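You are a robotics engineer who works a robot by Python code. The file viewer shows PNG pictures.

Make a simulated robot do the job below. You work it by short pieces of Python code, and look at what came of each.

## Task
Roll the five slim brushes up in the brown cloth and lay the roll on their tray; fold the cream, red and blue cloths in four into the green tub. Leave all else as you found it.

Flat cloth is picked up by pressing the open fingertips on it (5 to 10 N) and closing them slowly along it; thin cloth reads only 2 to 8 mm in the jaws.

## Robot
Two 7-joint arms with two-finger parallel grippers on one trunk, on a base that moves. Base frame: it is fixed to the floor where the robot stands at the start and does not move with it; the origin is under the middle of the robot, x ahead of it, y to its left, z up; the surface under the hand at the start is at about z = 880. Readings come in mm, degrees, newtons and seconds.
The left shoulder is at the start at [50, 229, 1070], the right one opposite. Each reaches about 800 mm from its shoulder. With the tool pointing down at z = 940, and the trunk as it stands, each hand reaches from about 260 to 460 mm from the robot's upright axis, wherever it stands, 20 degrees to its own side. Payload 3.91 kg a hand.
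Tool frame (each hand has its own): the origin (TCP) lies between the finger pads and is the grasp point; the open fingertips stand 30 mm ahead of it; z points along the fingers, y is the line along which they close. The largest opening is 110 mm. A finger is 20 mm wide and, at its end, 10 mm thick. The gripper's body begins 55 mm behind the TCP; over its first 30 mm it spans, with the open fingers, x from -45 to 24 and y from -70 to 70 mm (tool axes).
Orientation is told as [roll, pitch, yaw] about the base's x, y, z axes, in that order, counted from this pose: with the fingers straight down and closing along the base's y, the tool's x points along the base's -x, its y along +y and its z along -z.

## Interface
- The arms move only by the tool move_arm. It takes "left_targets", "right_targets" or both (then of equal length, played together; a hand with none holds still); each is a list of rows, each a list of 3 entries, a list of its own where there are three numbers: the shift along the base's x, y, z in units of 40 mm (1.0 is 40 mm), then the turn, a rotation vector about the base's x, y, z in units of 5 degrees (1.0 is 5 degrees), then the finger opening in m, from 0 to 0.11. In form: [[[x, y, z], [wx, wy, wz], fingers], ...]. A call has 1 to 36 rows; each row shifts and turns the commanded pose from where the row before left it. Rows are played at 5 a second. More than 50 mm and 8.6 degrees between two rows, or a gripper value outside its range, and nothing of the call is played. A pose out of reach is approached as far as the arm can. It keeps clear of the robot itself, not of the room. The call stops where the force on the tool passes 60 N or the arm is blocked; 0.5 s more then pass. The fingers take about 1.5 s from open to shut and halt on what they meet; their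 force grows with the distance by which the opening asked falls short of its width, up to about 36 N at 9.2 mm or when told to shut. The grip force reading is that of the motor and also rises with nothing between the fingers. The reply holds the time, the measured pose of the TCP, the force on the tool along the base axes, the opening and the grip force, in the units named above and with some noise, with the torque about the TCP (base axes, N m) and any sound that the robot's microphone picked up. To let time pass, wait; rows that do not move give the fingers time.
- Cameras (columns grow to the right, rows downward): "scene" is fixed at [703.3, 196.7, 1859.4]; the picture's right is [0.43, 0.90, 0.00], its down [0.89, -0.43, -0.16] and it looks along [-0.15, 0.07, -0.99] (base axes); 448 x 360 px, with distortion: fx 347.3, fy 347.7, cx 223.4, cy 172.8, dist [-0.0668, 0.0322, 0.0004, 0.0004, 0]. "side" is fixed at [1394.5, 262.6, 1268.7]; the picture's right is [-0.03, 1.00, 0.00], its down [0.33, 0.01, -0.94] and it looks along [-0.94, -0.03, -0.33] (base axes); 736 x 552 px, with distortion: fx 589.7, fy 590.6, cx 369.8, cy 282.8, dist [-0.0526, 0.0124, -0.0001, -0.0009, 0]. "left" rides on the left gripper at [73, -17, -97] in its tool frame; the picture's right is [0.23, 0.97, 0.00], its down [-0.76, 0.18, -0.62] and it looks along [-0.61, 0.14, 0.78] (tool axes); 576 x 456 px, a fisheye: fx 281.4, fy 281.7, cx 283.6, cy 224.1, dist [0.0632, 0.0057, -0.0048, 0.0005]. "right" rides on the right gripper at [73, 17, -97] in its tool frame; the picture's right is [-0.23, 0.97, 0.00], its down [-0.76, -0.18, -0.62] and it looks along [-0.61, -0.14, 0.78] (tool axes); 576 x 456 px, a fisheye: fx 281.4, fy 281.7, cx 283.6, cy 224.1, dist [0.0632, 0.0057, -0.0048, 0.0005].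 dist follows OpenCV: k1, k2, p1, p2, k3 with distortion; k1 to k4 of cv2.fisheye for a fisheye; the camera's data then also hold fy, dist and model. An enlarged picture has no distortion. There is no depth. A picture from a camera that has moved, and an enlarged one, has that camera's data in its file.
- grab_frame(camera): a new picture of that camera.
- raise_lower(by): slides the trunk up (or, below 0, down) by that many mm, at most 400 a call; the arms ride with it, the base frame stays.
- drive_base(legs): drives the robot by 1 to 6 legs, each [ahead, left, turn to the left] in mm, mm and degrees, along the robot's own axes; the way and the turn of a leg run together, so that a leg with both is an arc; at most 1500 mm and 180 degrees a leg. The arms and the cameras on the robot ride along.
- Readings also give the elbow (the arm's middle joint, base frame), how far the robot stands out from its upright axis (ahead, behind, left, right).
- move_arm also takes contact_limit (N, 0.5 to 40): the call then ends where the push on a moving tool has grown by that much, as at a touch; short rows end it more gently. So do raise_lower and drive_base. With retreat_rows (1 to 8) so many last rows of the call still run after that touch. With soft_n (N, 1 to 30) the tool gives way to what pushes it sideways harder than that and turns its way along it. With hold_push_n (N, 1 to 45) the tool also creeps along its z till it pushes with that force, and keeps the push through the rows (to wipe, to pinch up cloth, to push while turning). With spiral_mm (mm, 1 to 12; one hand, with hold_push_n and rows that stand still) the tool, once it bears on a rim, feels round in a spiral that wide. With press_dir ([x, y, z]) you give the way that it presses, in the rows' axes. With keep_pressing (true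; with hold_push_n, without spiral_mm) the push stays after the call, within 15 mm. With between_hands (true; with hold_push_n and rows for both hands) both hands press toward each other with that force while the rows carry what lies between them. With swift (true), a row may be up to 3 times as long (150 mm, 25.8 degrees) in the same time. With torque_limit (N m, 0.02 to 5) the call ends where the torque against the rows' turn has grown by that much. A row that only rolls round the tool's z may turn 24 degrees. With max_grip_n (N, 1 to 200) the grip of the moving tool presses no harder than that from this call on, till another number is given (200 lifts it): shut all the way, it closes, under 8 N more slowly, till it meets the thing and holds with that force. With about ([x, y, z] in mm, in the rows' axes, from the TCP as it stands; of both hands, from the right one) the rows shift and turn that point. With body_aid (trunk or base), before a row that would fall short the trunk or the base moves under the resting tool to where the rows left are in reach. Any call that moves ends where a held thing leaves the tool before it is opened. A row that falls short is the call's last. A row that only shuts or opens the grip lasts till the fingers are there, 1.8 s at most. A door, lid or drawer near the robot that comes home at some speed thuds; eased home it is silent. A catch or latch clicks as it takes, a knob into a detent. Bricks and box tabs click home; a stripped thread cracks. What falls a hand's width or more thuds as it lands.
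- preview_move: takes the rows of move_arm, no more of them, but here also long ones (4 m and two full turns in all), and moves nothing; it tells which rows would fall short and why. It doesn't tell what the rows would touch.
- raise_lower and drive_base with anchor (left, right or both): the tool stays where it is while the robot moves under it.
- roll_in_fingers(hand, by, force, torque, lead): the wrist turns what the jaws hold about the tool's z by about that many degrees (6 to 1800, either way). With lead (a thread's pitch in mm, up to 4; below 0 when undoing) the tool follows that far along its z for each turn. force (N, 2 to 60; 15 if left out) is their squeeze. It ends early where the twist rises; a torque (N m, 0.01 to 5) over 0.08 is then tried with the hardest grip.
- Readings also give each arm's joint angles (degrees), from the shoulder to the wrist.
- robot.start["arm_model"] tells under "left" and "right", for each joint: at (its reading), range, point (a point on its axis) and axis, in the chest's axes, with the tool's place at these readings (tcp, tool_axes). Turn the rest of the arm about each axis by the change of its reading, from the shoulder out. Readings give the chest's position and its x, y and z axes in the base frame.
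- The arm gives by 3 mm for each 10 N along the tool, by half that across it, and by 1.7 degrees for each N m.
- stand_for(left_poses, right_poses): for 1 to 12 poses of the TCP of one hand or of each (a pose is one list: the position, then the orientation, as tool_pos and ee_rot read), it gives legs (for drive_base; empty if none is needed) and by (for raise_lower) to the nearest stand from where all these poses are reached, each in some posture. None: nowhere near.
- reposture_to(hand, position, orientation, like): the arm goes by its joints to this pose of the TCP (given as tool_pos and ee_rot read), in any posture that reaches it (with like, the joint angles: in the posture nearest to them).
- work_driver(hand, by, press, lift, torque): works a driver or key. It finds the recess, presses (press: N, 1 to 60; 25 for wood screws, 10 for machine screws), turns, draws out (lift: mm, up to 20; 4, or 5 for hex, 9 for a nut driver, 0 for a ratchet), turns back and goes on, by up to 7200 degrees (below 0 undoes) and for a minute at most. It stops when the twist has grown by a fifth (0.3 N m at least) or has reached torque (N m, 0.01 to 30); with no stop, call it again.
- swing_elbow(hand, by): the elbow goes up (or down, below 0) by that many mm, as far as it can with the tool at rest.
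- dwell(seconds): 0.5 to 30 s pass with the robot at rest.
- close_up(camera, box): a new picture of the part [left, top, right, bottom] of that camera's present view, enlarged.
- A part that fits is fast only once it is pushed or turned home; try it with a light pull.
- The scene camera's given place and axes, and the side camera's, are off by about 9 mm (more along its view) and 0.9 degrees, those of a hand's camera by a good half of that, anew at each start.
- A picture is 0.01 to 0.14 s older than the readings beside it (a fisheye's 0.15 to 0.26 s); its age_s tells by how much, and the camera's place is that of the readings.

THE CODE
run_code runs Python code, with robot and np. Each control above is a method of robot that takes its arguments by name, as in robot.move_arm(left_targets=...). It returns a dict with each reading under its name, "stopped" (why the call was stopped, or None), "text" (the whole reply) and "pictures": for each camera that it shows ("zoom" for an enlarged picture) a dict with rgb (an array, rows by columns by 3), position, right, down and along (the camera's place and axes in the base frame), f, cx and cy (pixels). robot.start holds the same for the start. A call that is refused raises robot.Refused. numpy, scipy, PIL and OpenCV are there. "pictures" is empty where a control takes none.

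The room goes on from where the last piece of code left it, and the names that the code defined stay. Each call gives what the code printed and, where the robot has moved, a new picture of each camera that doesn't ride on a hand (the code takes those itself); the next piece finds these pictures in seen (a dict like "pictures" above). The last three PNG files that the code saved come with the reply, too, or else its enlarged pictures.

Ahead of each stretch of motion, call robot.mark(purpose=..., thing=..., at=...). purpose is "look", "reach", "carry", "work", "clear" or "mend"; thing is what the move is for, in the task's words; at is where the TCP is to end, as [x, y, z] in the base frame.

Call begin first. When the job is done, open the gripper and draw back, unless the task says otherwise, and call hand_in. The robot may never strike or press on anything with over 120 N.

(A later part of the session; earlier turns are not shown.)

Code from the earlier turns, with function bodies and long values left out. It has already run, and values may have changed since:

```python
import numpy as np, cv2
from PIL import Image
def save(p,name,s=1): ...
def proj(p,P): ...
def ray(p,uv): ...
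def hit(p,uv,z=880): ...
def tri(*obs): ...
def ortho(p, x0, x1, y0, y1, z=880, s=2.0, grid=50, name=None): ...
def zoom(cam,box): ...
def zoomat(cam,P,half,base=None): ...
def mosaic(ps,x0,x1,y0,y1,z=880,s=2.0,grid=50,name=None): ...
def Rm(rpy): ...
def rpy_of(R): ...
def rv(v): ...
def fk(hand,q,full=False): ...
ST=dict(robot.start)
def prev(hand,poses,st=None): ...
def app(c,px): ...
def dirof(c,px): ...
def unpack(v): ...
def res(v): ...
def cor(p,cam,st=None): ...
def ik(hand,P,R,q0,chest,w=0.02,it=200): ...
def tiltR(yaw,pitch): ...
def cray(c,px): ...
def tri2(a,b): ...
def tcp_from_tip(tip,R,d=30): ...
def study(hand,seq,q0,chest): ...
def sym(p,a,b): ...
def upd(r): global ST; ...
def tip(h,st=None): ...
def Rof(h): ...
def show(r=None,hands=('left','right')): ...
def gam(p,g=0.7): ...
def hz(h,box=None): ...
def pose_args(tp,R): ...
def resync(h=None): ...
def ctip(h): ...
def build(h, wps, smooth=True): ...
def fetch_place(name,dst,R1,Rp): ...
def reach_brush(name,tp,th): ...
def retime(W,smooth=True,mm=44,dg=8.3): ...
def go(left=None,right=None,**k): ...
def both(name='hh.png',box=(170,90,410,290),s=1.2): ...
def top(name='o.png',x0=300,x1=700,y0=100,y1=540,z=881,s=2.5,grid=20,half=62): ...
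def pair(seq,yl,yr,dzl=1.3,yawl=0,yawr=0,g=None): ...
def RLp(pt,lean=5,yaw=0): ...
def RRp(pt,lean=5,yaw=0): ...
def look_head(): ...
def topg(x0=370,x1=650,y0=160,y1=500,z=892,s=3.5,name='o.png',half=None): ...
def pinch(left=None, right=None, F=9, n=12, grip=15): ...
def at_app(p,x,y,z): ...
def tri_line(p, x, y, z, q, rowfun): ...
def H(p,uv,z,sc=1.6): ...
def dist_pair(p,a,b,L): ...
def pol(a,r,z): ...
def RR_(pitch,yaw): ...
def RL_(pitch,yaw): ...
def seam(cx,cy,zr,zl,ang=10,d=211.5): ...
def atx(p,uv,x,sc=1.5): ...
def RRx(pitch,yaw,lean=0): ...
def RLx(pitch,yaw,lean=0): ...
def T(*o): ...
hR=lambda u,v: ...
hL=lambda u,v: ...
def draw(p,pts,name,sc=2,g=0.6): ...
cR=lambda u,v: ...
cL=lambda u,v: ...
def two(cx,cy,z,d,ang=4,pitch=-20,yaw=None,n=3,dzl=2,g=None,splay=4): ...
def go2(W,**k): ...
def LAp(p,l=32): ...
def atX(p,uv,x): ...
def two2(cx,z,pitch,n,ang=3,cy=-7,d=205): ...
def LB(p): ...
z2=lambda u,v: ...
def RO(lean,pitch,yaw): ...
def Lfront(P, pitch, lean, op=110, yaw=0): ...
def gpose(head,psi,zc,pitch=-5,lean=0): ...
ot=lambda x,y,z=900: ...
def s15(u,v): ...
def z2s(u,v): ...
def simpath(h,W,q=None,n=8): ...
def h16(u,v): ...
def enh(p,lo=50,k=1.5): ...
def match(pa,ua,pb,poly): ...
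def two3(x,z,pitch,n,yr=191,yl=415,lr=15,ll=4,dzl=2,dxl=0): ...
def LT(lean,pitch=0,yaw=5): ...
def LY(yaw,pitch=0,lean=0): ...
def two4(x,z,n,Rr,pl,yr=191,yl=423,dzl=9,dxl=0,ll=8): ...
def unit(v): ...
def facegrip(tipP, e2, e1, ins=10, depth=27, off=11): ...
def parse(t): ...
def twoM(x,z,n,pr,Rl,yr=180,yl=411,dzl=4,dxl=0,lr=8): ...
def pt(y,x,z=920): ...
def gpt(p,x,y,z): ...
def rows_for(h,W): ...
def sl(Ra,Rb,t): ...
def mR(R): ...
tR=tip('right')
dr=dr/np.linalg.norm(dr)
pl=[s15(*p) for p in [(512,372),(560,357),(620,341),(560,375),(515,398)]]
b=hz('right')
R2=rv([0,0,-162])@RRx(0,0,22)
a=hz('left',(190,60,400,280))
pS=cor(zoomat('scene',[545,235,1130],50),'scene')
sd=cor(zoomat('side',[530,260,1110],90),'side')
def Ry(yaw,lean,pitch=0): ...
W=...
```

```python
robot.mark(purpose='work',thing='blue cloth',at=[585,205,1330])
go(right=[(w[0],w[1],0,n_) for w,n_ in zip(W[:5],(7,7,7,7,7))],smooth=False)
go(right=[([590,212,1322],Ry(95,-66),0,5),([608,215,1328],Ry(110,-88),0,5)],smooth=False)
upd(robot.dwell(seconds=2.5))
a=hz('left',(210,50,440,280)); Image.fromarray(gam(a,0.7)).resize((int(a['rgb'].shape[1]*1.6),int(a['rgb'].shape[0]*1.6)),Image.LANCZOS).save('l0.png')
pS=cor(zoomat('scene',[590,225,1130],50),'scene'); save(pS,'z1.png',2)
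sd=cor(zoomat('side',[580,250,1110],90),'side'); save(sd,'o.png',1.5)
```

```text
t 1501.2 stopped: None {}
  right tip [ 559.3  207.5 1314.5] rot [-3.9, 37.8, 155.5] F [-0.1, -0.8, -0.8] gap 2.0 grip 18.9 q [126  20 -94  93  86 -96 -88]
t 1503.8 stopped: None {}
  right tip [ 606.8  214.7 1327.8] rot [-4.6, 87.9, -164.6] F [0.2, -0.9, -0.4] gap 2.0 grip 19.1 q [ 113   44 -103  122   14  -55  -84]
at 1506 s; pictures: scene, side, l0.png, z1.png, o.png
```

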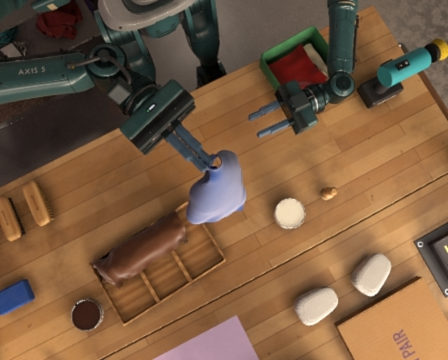

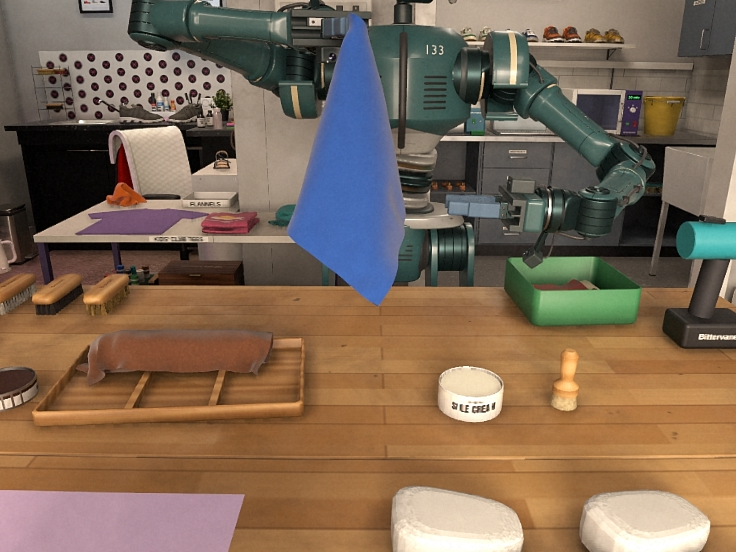

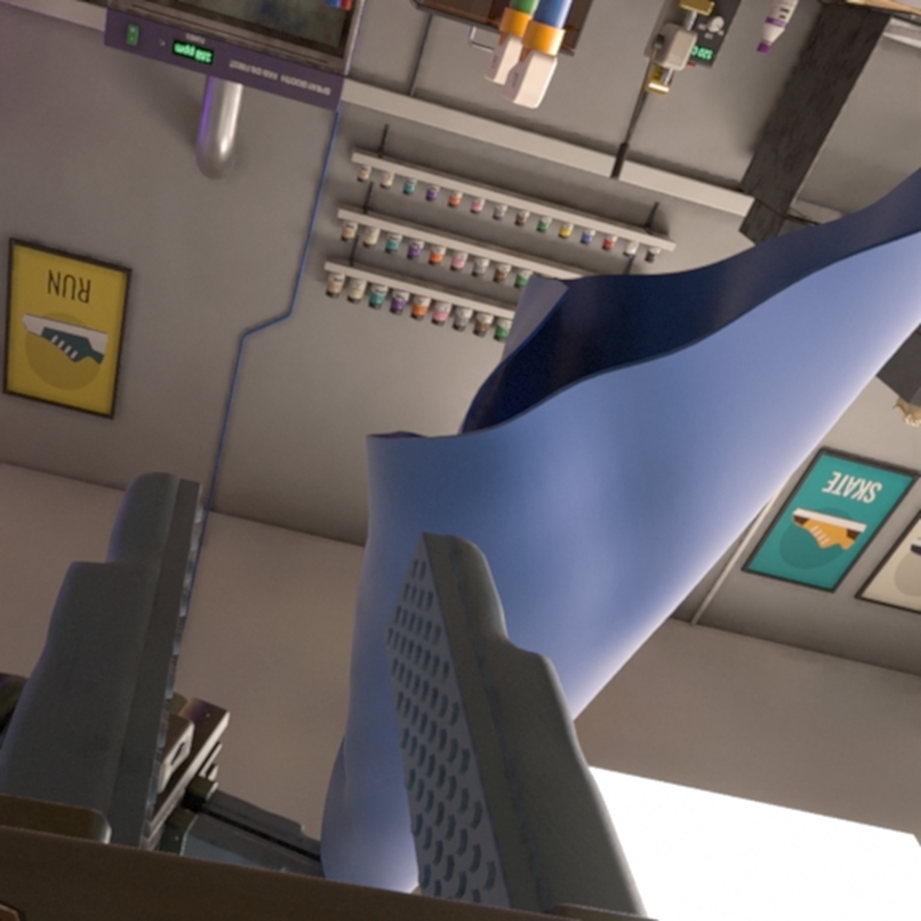

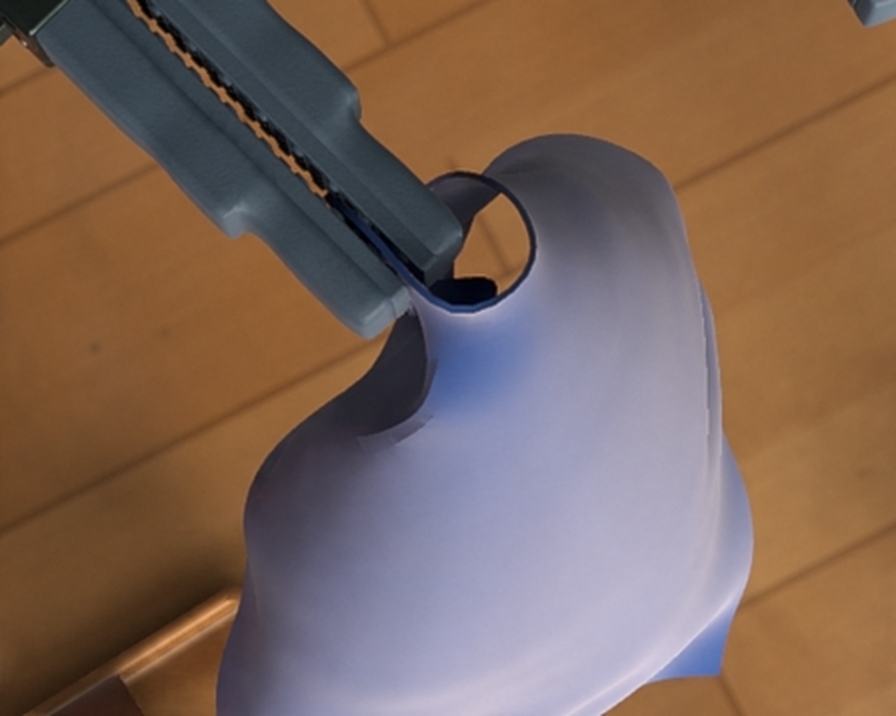

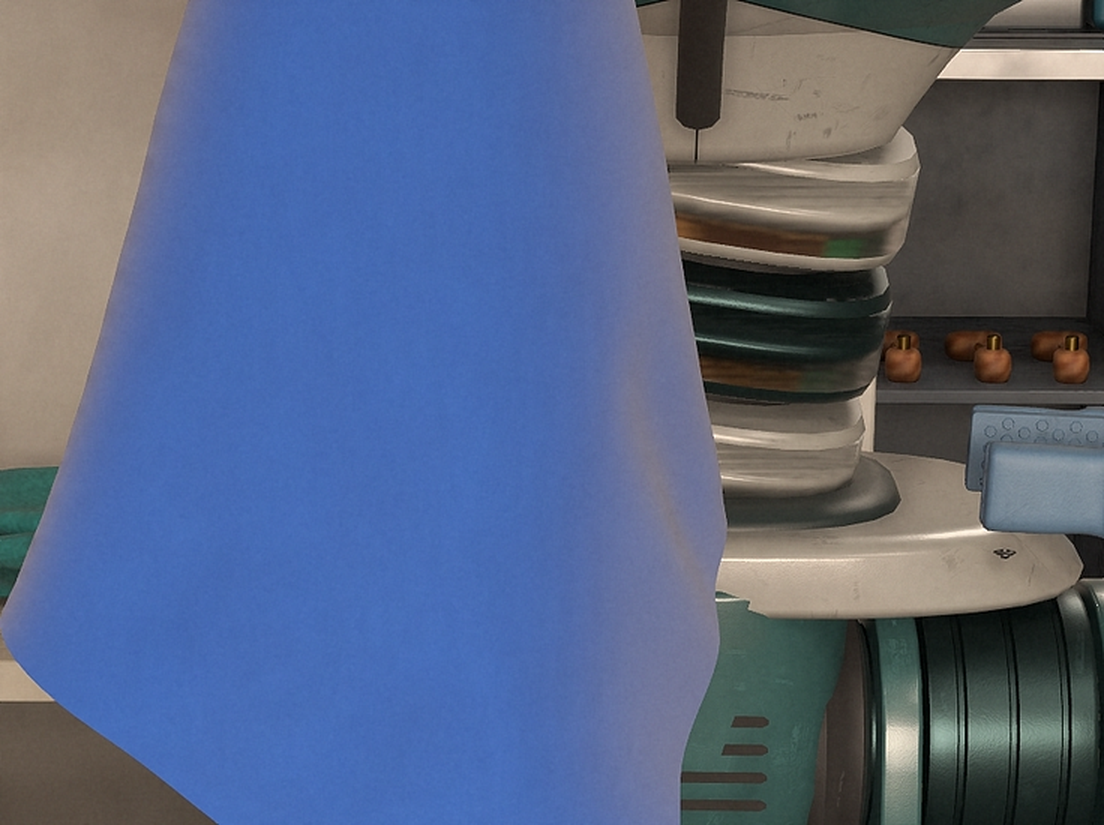

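```python
a=hz('left',(290,110,400,200)); Image.fromarray(gam(a,0.6)).resize((int(a['rgb'].shape[1]*1.6),int(a['rgb'].shape[0]*1.6)),Image.LANCZOS).save('l0.png')
a2=hz('left'); save(a2,'z1.png',1.6)
b=hz('right'); save(b,'o.png',1.6)
```

```text
at 1506 s; pictures: l0.png, z1.png, o.png
```

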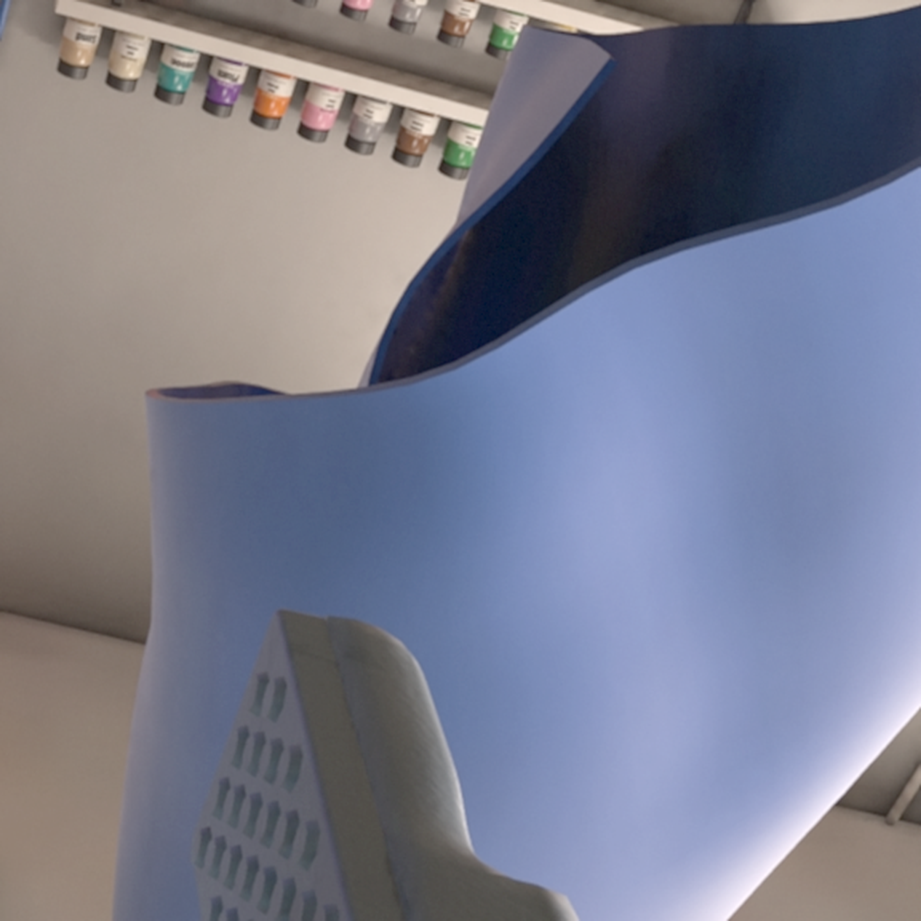

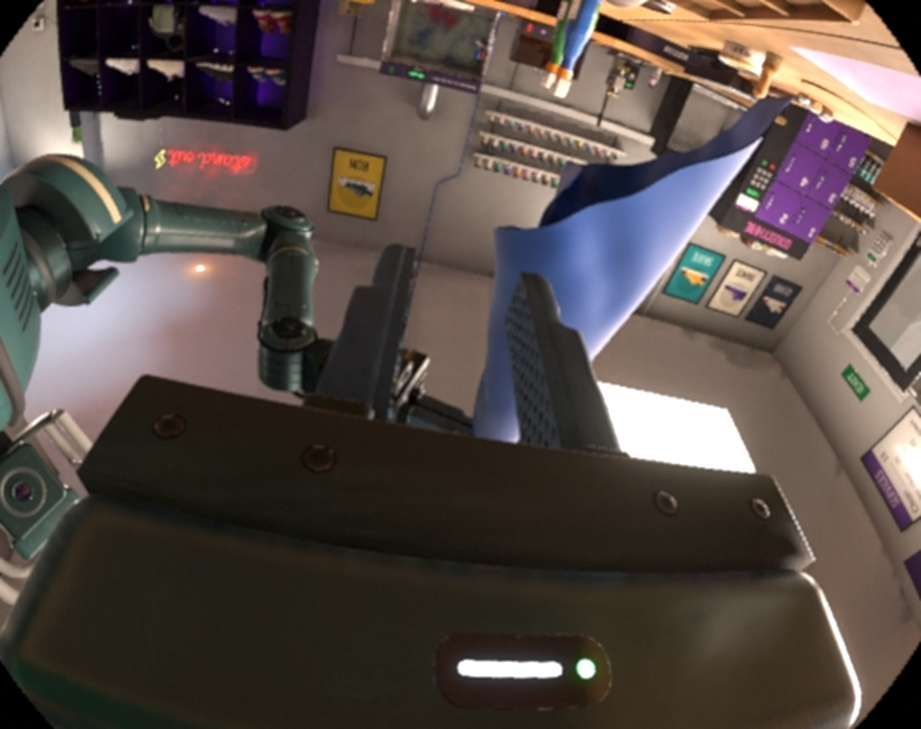

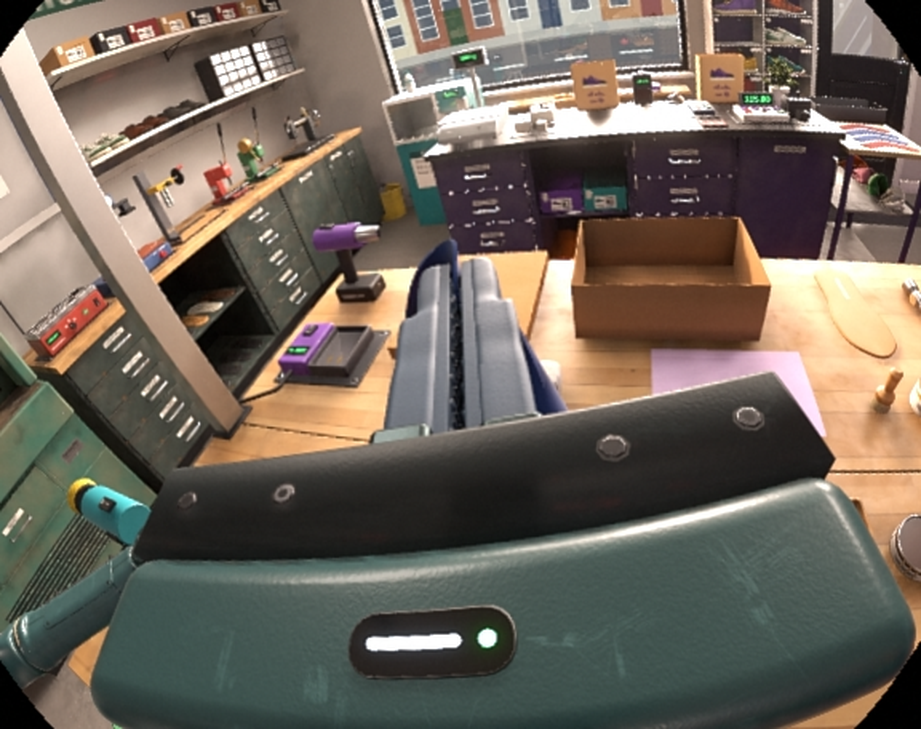

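```python
tR=tip('right'); Rr=Rof('right'); S2=tR-23*Rr[:,2]+8*Rr[:,0]
for nm,uv in (('far',(612,63)),('farcurl',(527,27)),('nearcurl',(147,393)),('nearend',(285,392))):
    dr=ray(a,h16(*uv)); dr=dr/np.linalg.norm(dr); print(nm)
    for s_ in range(200,340,20):
        X=a['position']+dr*s_; print('  ',s_,np.round(X),round(np.linalg.norm(X-S2),1),np.round(gpt(pS,*X)*2),np.round(gpt(sd,*X)*1.5))
print('bottom',T((a2,h16(790,98)),(cor(seen['side'],'side'),(379,305))))
```

```text
far
   200 [ 572.  288. 1059.] 289.8 [676. 220.] [726. 637.]
   220 [ 579.  270. 1063.] 280.9 [622. 270.] [648. 626.]
   240 [ 585.  251. 1067.] 273.2 [567. 320.] [568. 615.]
   260 [ 591.  233. 1071.] 266.8 [512. 372.] [487. 603.]
   280 [ 598.  214. 1075.] 261.8 [455. 424.] [405. 592.]
   300 [ 604.  196. 1079.] 258.2 [397. 476.] [321. 580.]
   320 [ 610.  177. 1084.] 256.1 [339. 530.] [236. 568.]
farcurl
   200 [ 565.  286. 1059.] 290.0 [656. 200.] [715. 631.]
   220 [ 571.  267. 1063.] 281.2 [599. 247.] [637. 620.]
   240 [ 576.  249. 1067.] 273.5 [542. 295.] [556. 608.]
   260 [ 582.  230. 1071.] 267.2 [485. 344.] [475. 596.]
   280 [ 588.  211. 1075.] 262.2 [426. 394.] [393. 584.]
   300 [ 593.  192. 1079.] 258.6 [366. 444.] [309. 571.]
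   320 [ 599.  173. 1083.] 256.6 [305. 495.] [224. 559.]
nearcurl
   200 [ 543.  292. 1094.] 260.9 [641.  81.] [740. 465.]
   220 [ 546.  273. 1101.] 247.9 [580. 117.] [665. 435.]
   240 [ 549.  255. 1109.] 235.8 [518. 154.] [589. 406.]
   260 [ 553.  237. 1117.] 224.8 [455. 192.] [512. 376.]
   280 [ 556.  219. 1124.] 215.1 [390. 231.] [434. 346.]
   300 [ 559.  201. 1132.] 206.9 [323. 270.] [355. 315.]
   320 [ 563.  182. 1139.] 200.4 [255. 311.] [275. 284.]
nearend
   200 [ 554.  293. 1091.] 262.8 [665. 124.] [746. 489.]
   220 [ 559.  275. 1098.] 250.0 [608. 165.] [671. 462.]
   240 [ 563.  257. 1105.] 238.2 [549. 207.] [594. 435.]
   260 [ 568.  239. 1112.] 227.6 [488. 249.] [516. 407.]
   280 [ 572.  220. 1119.] 218.3 [427. 293.] [437. 379.]
   300 [ 577.  202. 1127.] 210.4 [363. 338.] [357. 350.]
   320 [ 581.  184. 1134.] 204.3 [298. 384.] [275. 321.]
bottom (array([679. , 252.4, 990.2]), [1.5, 1.5])
at 1506 s; pictures: none, as the robot has not moved
```

```python
def pv(h,W,tag=''):
    t=robot.preview_move(**{h+'_targets':rows_for(h,W)})['text']; print(tag,t[:170].replace('\n',' '))
pv('right',[([590,220,1480],Ry(104,-88))],'R')
simpath('right',[([590,220,1480],Ry(104,-88))])
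A_=np.array([583,210,1229.])
for yw,ln in ((15,130),(25,130),(25,140),(35,130),(10,140)):
    R_=RLx(0,yw,ln); d_=R_[:,2]
    W=[([548,325,1120],RLx(0,yw+12,105)),(A_-70*d_,R_),(A_+25*d_,R_)]
    pv('left',W,str((yw,ln))); simpath('left',W,n=16)
```

```text
R every row is in reach
[ 590  220 1480] [ 117.   37.  -79.  111.   40.  -68. -108.] 0.0 0.0 elbow [ 315. -112. 1394.]
(15, 130) every row is in reach
[ 548  325 1120] [ 12.   9.  -8. 101. 103. -51. -75.] 0.0 0.0 elbow [168. 561. 975.]
[ 569.  262. 1184.] [ 25.  -8.  -7.  76. 124. -64. -96.] 0.0 0.0 elbow [ 231.  471. 1001.]
[ 588.  192. 1245.] [ 33. -12. -15.  73. 125. -53. -97.] 0.0 0.0 elbow [ 268.  446. 1030.]
(25, 130) every row is in reach
[ 548  325 1120] [  7.  10. -12. 107.  98. -36. -74.] 0.0 0.0 elbow [143. 567. 970.]
[ 560.  259. 1184.] [  18.   -9.   -9.   85.  124.  -54. -102.] 0.0 0.0 elbow [199. 466. 987.]
[ 591.  193. 1245.] [  29.  -13.  -16.   79.  124.  -43. -103.] 0.0 0.0 elbow [ 248.  442. 1018.]
(25, 140) every row is in reach
[ 548  325 1120] [  7.  10. -12. 107.  98. -36. -74.] 0.0 0.0 elbow [143. 567. 970.]
[ 564.  251. 1175.] [  20.  -15.   -6.   73.  132.  -64. -115.] 0.0 0.0 elbow [209. 433. 999.]
[ 590.  195. 1248.] [  30.  -19.  -11.   71.  132.  -53. -115.] 0.0 0.0 elbow [ 248.  413. 1028.]
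(35, 130) every row is in reach
[ 548  325 1120] [  5.  14. -19. 112.  89. -18. -67.] 0.0 0.0 elbow [130. 585. 972.]
[ 552.  254. 1184.] [  12.  -11.  -12.   92.  123.  -44. -110.] 0.0 0.0 elbow [169. 455. 979.]
[ 594.  194. 1245.] [  25.  -15.  -17.   84.  123.  -35. -111.] 0.0 0.0 elbow [ 229.  432. 1010.]
(10, 140) every row is in reach
[ 548  325 1120] [ 14.   8.  -7.  97. 106. -57. -76.] 0.0 0.0 elbow [182. 560. 979.]
[ 575.  254. 1175.] [  30.  -14.   -2.   60.  131.  -77. -104.] 0.0 0.0 elbow [ 254.  443. 1021.]
[ 586.  194. 1248.] [  36.  -17.   -9.   62.  132.  -65. -104.] 0.0 0.0 elbow [ 276.  421. 1045.]
at 1506 s; pictures: scene, side
```

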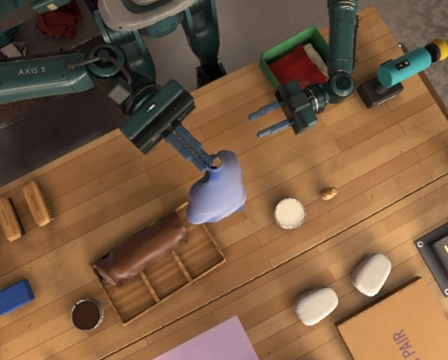

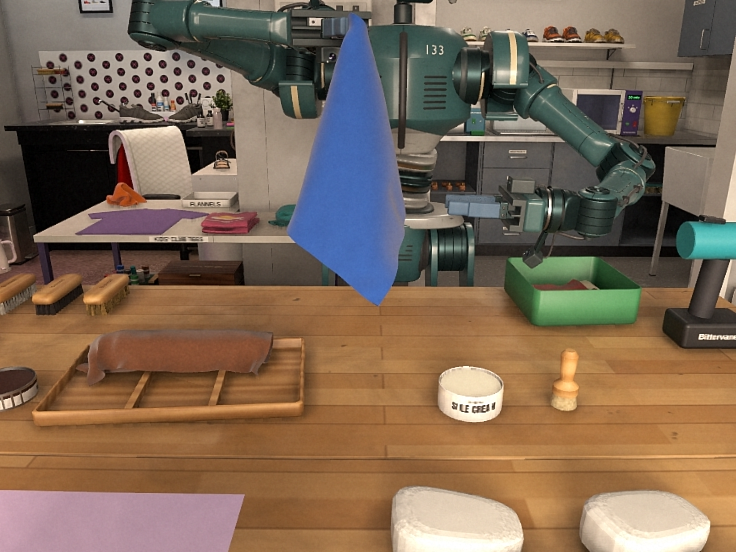

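```python
a_old=a; tR_old=tip('right'); Rr_old=Rof('right')
R_=RLx(0,18,130); d_=R_[:,2]; A_=np.array([583,220,1269.])
WL=[([545,335,1135],RLx(0,10,108),34,5),(A_-95*d_,R_,34,6)]
WR=[([600,222,1430],Ry(110,-88),0,5),([590,230,1520],Ry(110,-88),0,6)]
simpath('left',[(w[0],w[1]) for w in WL],n=16); simpath('right',[(w[0],w[1]) for w in WR])
robot.mark(purpose='reach',thing='blue cloth',at=list(np.round(A_-125*d_)))
go(left=WL,right=WR)
print(ST['left_elbow'],ST['chest position'])
upd(robot.dwell(seconds=2))
a=hz('left',(190,80,410,290)); Image.fromarray(gam(a,0.6)).resize((int(a['rgb'].shape[1]*1.6),int(a['rgb'].shape[0]*1.6)),Image.LANCZOS).save('l0.png')
sd=cor(zoomat('side',[580,250,1240],90),'side'); save(sd,'o.png',1.5)
```

```text
[ 545  335 1135] [ 22.   8.  -4.  87. 113. -72. -77.] 0.0 0.0 elbow [218. 559. 993.]
[ 561.  289. 1208.] [ 22.  -6.  -6.  86. 123. -60. -91.] 0.0 0.0 elbow [219. 483. 993.]
[ 600  222 1430] [ 110.   42.  -80.  115.   35.  -59. -107.] 0.0 0.0 elbow [ 315. -132. 1359.]
[ 590  230 1520] [ 120.   37.  -77.  105.   49.  -61. -116.] 0.0 0.0 elbow [ 308. -110. 1407.]
t 1509.0 stopped: None {}
  left tip [ 560.4  289.6 1208.1] rot [179.9, -49.8, 107.9] F [-2.2, 1.6, 0.0] gap 32.5 grip 0.1 q [  24    5  -18   86  140  -52 -100]
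  right tip [ 589.5  229.6 1519.9] rot [-1.8, 87.8, -162.0] F [0.4, -1.0, -0.5] gap 2.0 grip 19.1 q [ 136   37  -97  105   53  -51 -106]
[229.9, 537.0, 996.9] [36.1, 288.1, 1271.6]
at 1512 s; pictures: scene, side, l0.png, o.png
```

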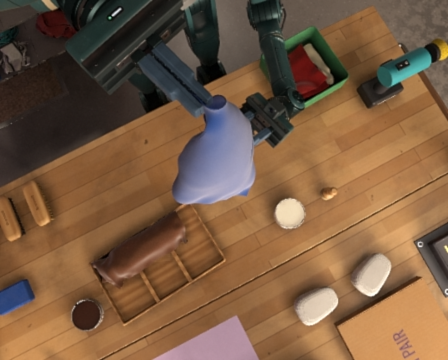

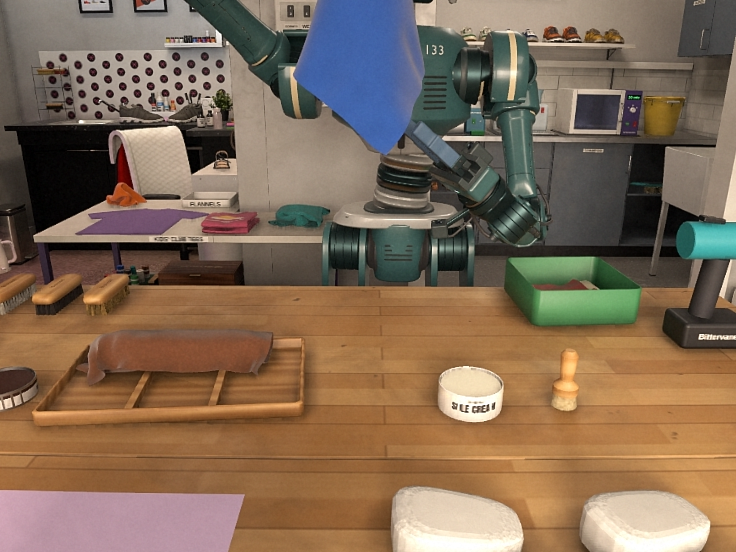

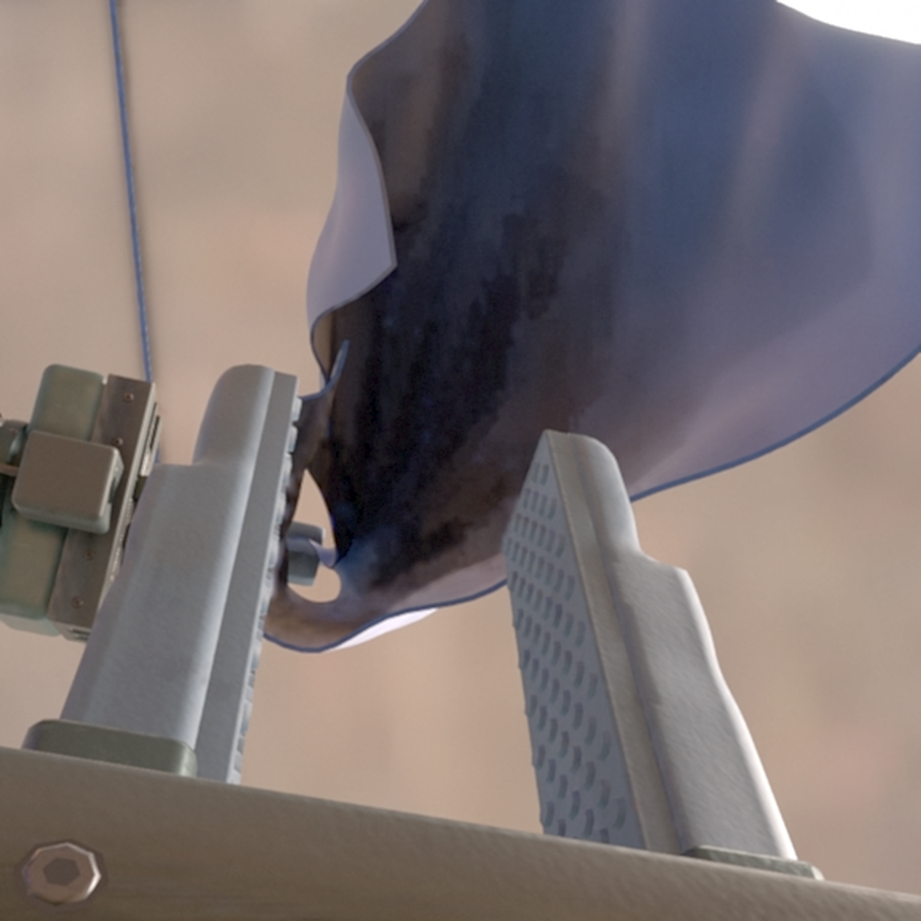

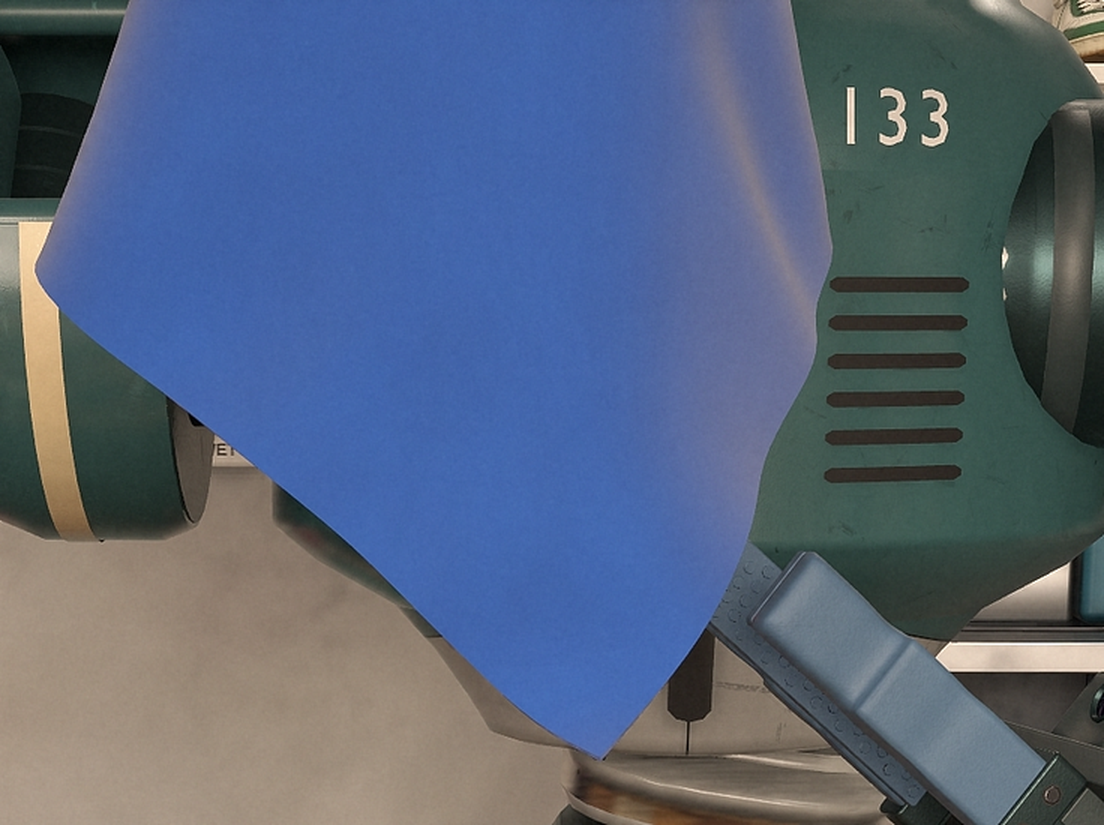

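```python
ao=dict(a_old); ao['position']=np.array(a_old['position'])+(tip('right')-tR_old)
A_,e=T((ao,h16(612,63)),(a,h16(393,265))); print(A_,e)
pl=[h16(*p) for p in [(612,63),(585,38),(527,27),(600,33),(700,25),(800,22),(920,10)]]
P_=[A_]
for u in [(388,215),(378,160),(362,120),(348,90)]: m=match(a,h16(*u),ao,pl[:3]); print(u,m); P_.append(m[0])
for u in [(355,65),(385,42),(420,8)]: m=match(a,h16(*u),ao,pl[2:]); print(u,m); P_.append(m[0])
pl=[h16(*p) for p in [(612,63),(560,135),(500,195),(440,250),(395,320),(372,385)]]
for u in [(365,293),(340,305),(320,318),(313,340),(325,375)]: m=match(a,h16(*u),ao,pl); print('up',u,m); P_.append(m[0])
print(np.round((np.array(P_)-tip('left'))@Rof('left'),1))
```

```text
[ 580.1  226.7 1267.8] [0.5, 0.5]
(388, 215) (array([ 580.6,  214.8, 1268.7]), 0.0, array([587.,  40.]))
(378, 160) (array([ 581.4,  199.7, 1272. ]), 0.0, array([556.,  32.]))
(362, 120) (array([ 580.6,  188.1, 1274.7]), 0.4, array([527.,  27.]))
(348, 90) (array([ 581. ,  179.9, 1276.4]), 2.4, array([527.,  27.]))
(355, 65) (array([ 583.6,  172.3, 1278. ]), 2.0, array([527.,  27.]))
(385, 42) (array([ 590. ,  165.1, 1279.3]), 0.1, array([543.,  28.]))
(420, 8) (array([ 600. ,  155.5, 1280.2]), 0.1, array([590.,  32.]))
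up (365, 293) (array([ 576.1,  224.6, 1282.6]), 0.0, array([521., 174.]))
up (340, 305) (array([ 572. ,  222.2, 1292. ]), 0.0, array([457., 234.]))
up (320, 318) (array([ 569.5,  218.3, 1305.5]), 0.0, array([395., 320.]))
up (313, 340) (array([ 568.4,  221. , 1311.5]), 0.4, array([377., 371.]))
up (325, 375) (array([ 565.4,  240.6, 1288. ]), 0.1, array([444., 246.]))
[[ -3.4  -0.4  89.2]
 [  3.3  -3.5  98.6]
 [ 10.2  -7.4 111.9]
 [ 15.1 -11.7 121.9]
 [ 18.9 -13.8 129.1]
 [ 22.8 -13.7 136.3]
 [ 27.5  -9.8 143.8]
 [ 34.7  -3.2 153.7]
 [-14.2  -4.8  99.4]
 [-20.7  -9.4 106.2]
 [-29.2 -13.  117.2]
 [-35.6 -13.2 118.8]
 [-30.3 -10.1  88.7]]
at 1512 s; pictures: none, as the robot has not moved
```

```python
Rg=RLx(0,20,128); d=Rg[:,2]; x=Rg[:,0]; n=Rg[:,1]
G=A_+25*d-3.5*x-3.5*n
print(G,np.round((np.array(P_[:3]+P_[8:11])-G)@Rg,1))
robot.mark(purpose='reach',thing='blue cloth',at=list(np.round(G-30*d)))
go(left=[(G-45*d,Rg,30,4),(G,Rg,28,4)])
print(ST['left_elbow'])
a=hz('left',(210,100,370,260)); Image.fromarray(gam(a,0.6)).resize((int(a['rgb'].shape[1]*1.6),int(a['rgb'].shape[0]*1.6)),Image.LANCZOS).save('l0.png')
print(T((ao,h16(612,63)),(a,h16(450,500))))
print(np.array(gpt(a,*A_))*1.6)
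```

```text
[ 582.8  209.  1285.9] [[  3.5   3.5 -25. ]
 [  9.8  -0.1 -15.5]
 [ 16.1  -4.5  -2.1]
 [ -7.8  -1.  -15.4]
 [-14.7  -5.7  -9. ]
 [-23.6  -9.3   1.6]]
t 1513.6 stopped: None {}
  left tip [ 582.9  209.2 1285.9] rot [-179.9, -51.8, 109.6] F [-1.9, 1.6, -0.1] gap 29.4 grip 0.0 q [ 35  -2 -25  85 133 -36 -95]
[280.1, 500.1, 1030.1]
(array([ 580.7,  217.8, 1270. ]), [2.9, 2.9])
[504.8 595. ]
at 1514 s; pictures: scene, side, l0.png
```

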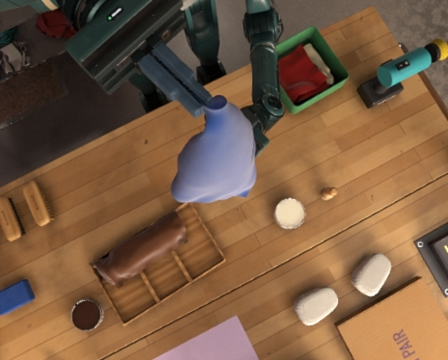

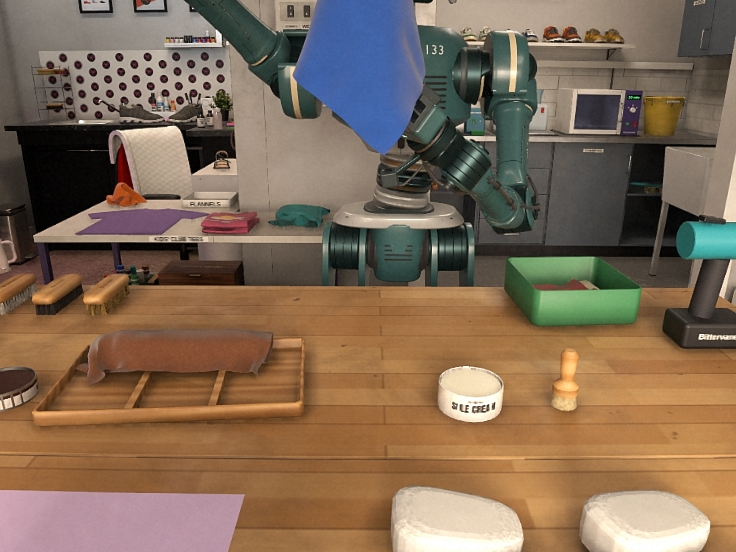

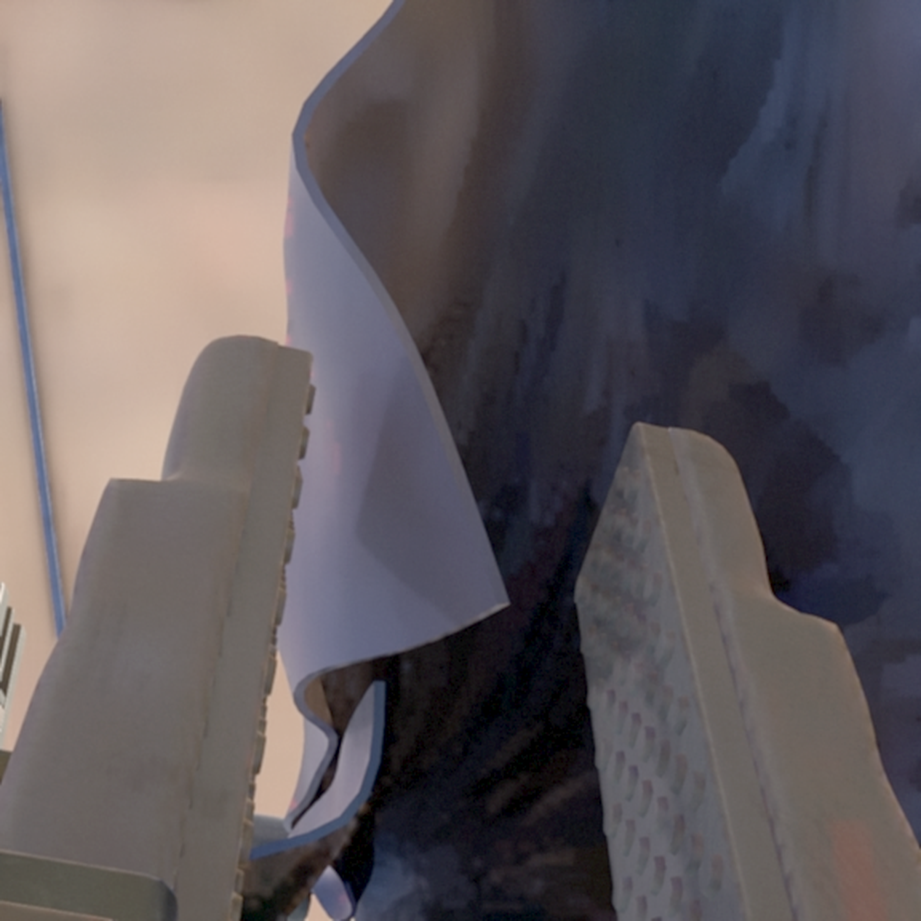

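```python
go(left=[(None,None,0,6)],smooth=False,check=False)
a=hz('left',(210,100,370,260)); Image.fromarray(gam(a,0.6)).resize((int(a['rgb'].shape[1]*1.6),int(a['rgb'].shape[0]*1.6)),Image.LANCZOS).save('l0.png')
tR=tip('right'); Rr=Rof('right'); S2=tR-23*Rr[:,2]+9*Rr[:,0]
print('corner distance',np.linalg.norm(S2-A_), 'tips',np.linalg.norm(tR-tip('left')))
```

```text
t 1516.4 stopped: None {}
  left tip [ 582.8  209.6 1285.4] rot [-179.9, -51.8, 109.6] F [-1.9, 1.7, 0.0] gap 1.9 grip 35.8 q [ 35  -2 -25  85 133 -36 -95]
corner distance 262.15065948001853 tips 235.40495830389966
at 1517 s; pictures: scene, side, l0.png
```

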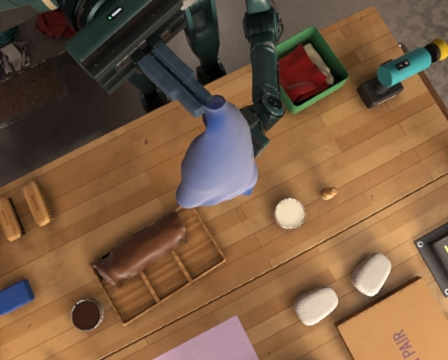

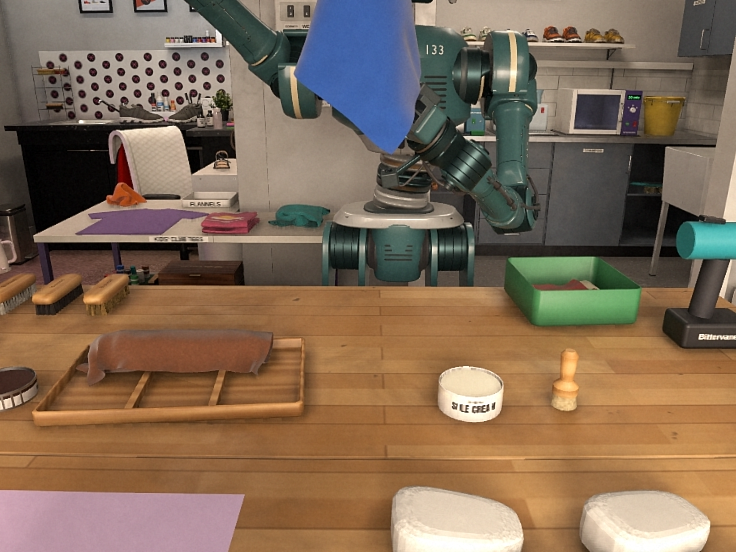

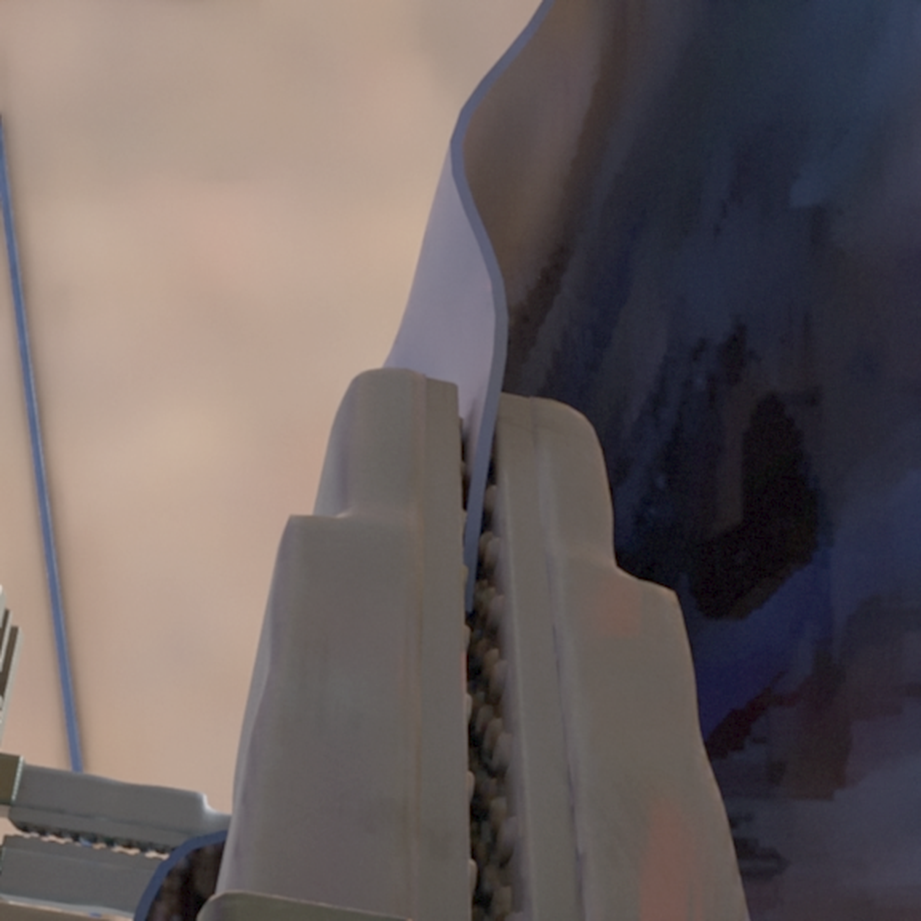

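```python
WS=[(([590,205,1480],Ry(82,-80,-2),0,5),([548,222,1258],RLx(0,22,118),0,5)),
    (([575,175,1410],Ry(54,-60,-8),0,5),([515,250,1210],RLx(-4,18,98),0,5)),
    (([545,165,1320],Ry(27,-30,-14),0,6),([502,325,1175],RLx(-8,10,68),0,6)),
    (([512,177,1232],Ry(7,-3,-14),0,6),([500,393,1180],RLx(-12,2,43),0,6)),
    (([503,180,1186],Ry(0,8,-12),0,4),([503,408,1187],RLx(-12,0,32),0,4))]
simpath('right',[(w[0][0],w[0][1]) for w in WS],n=12); simpath('left',[(w[1][0],w[1][1]) for w in WS],n=12)
go2(WS,dry=True)
```

```text
[ 590  205 1480] [130.  25. -89. 101.  49. -89. -97.] 0.0 0.0 elbow [ 309.  -53. 1457.]
[ 575  175 1410] [ 139.   15. -105.   89.   76. -100.  -77.] 0.0 0.0 elbow [ 292.   -0. 1497.]
[ 545  165 1320] [ 133.   18. -105.   86.   98. -100.  -53.] 0.0 0.0 elbow [ 308.  -19. 1475.]
[ 512  177 1232] [119.  31. -96.  99. 103. -92. -30.] 0.0 0.0 elbow [ 326.  -86. 1405.]
[ 503  180 1186] [109.  38. -90. 105. 100. -85. -23.] 0.0 0.0 elbow [ 327. -118. 1355.]
[ 548  222 1258] [ 27.   3. -24. 100. 107. -34. -71.] 0.0 0.0 elbow [ 245.  524. 1005.]
[ 515  250 1210] [ 29.  19. -27. 111.  92. -41. -48.] 0.0 0.0 elbow [ 244.  608. 1020.]
[ 502  325 1175] [ 42.  37. -30. 113.  92. -63. -36.] 0.0 0.0 elbow [ 269.  697. 1096.]
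[ 500  393 1180] [ 69.  51. -51. 110. 101. -74. -38.] 0.0 0.0 elbow [ 284.  749. 1211.]
[ 503  408 1187] [ 87.  52. -67. 108. 103. -77. -36.] 0.0 0.0 elbow [ 293.  749. 1267.]
PREVIEW rows 26 max step 15 mm 7.2 deg: every row is in reach
at 1517 s; pictures: scene, side
```

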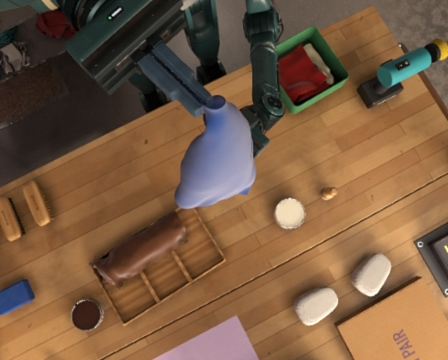

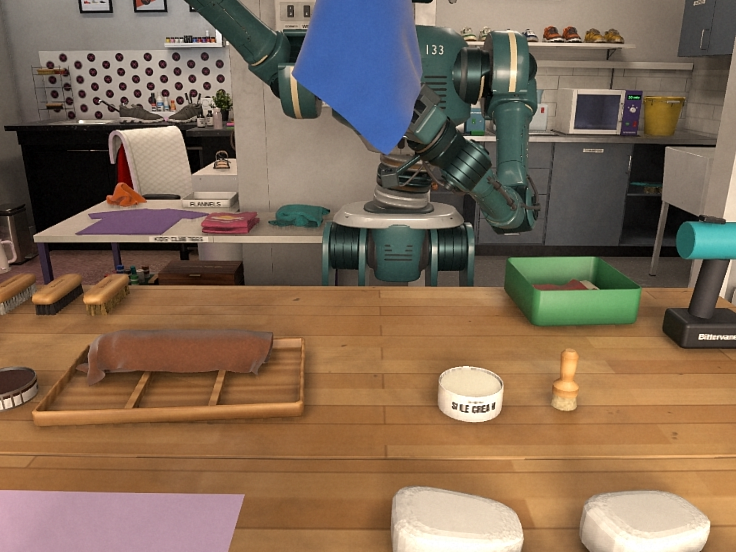

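```python
robot.mark(purpose='work',thing='blue cloth',at=[503,423,1212])
go2(WS[:3])
sd=cor(zoomat('side',[530,260,1170],160),'side'); save(sd,'z1.png',1.5)
```

```text
t 1520.8 stopped: None {}
  left tip [ 501.7  325.9 1174.6] rot [20.3, -67.0, -98.6] F [-1.9, 1.6, 0.0] gap 1.9 grip 35.9 q [ 67  54 -65 113 113 -38 -43]
  right tip [ 544.4  164.6 1319.3] rot [-15.7, 29.0, 108.9] F [0.3, -0.4, -0.8] gap 2.0 grip 19.3 q [ 132   18 -103   86   97 -102  -53]
at 1521 s; pictures: scene, side, z1.png
```

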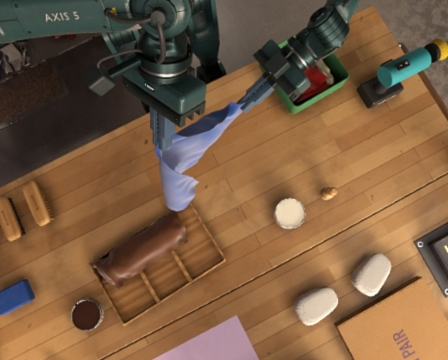

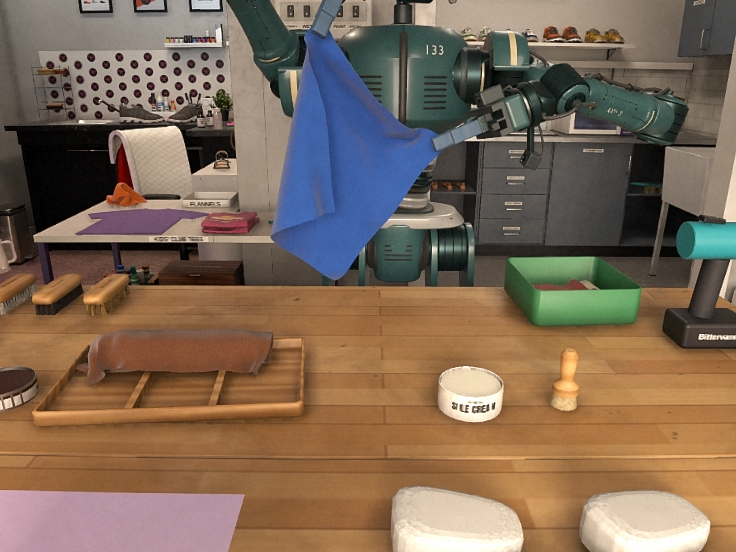

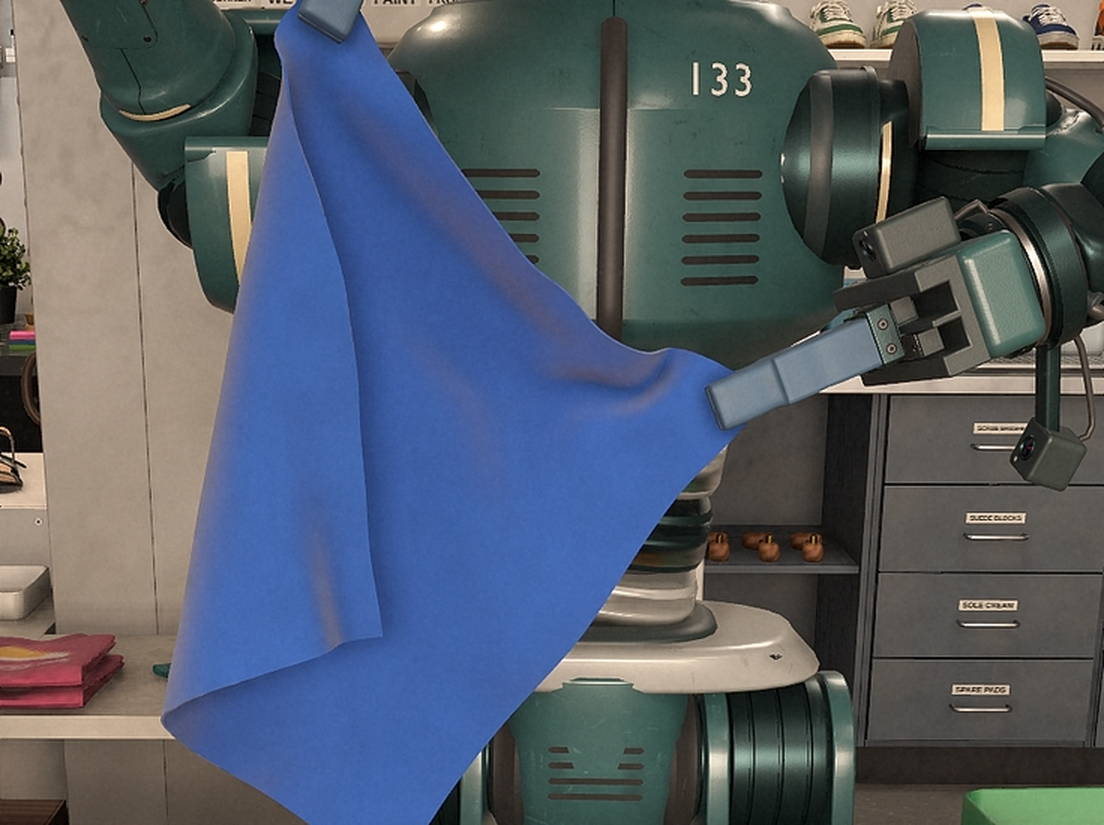

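```python
go2(WS[3:])
upd(robot.dwell(seconds=1))
sd=cor(zoomat('side',[510,295,1070],135),'side'); save(sd,'z1.png',1.5)
pS=cor(zoomat('scene',[510,295,1050],75),'scene'); save(pS,'o.png',2)
```

```text
t 1524.1 stopped: None {}
  left tip [ 502.3  408.4 1186.8] rot [13.9, -31.3, -97.0] F [-1.8, 1.7, -0.1] gap 1.9 grip 36.3 q [ 89  53 -70 108 104 -75 -36]
  right tip [ 502.2  180.2 1186.3] rot [-11.9, -8.1, 91.8] F [-0.3, -0.4, -0.1] gap 2.0 grip 18.6 q [ 117   38 -100  105  105  -78  -25]
at 1525 s; pictures: scene, side, z1.png, o.png
```

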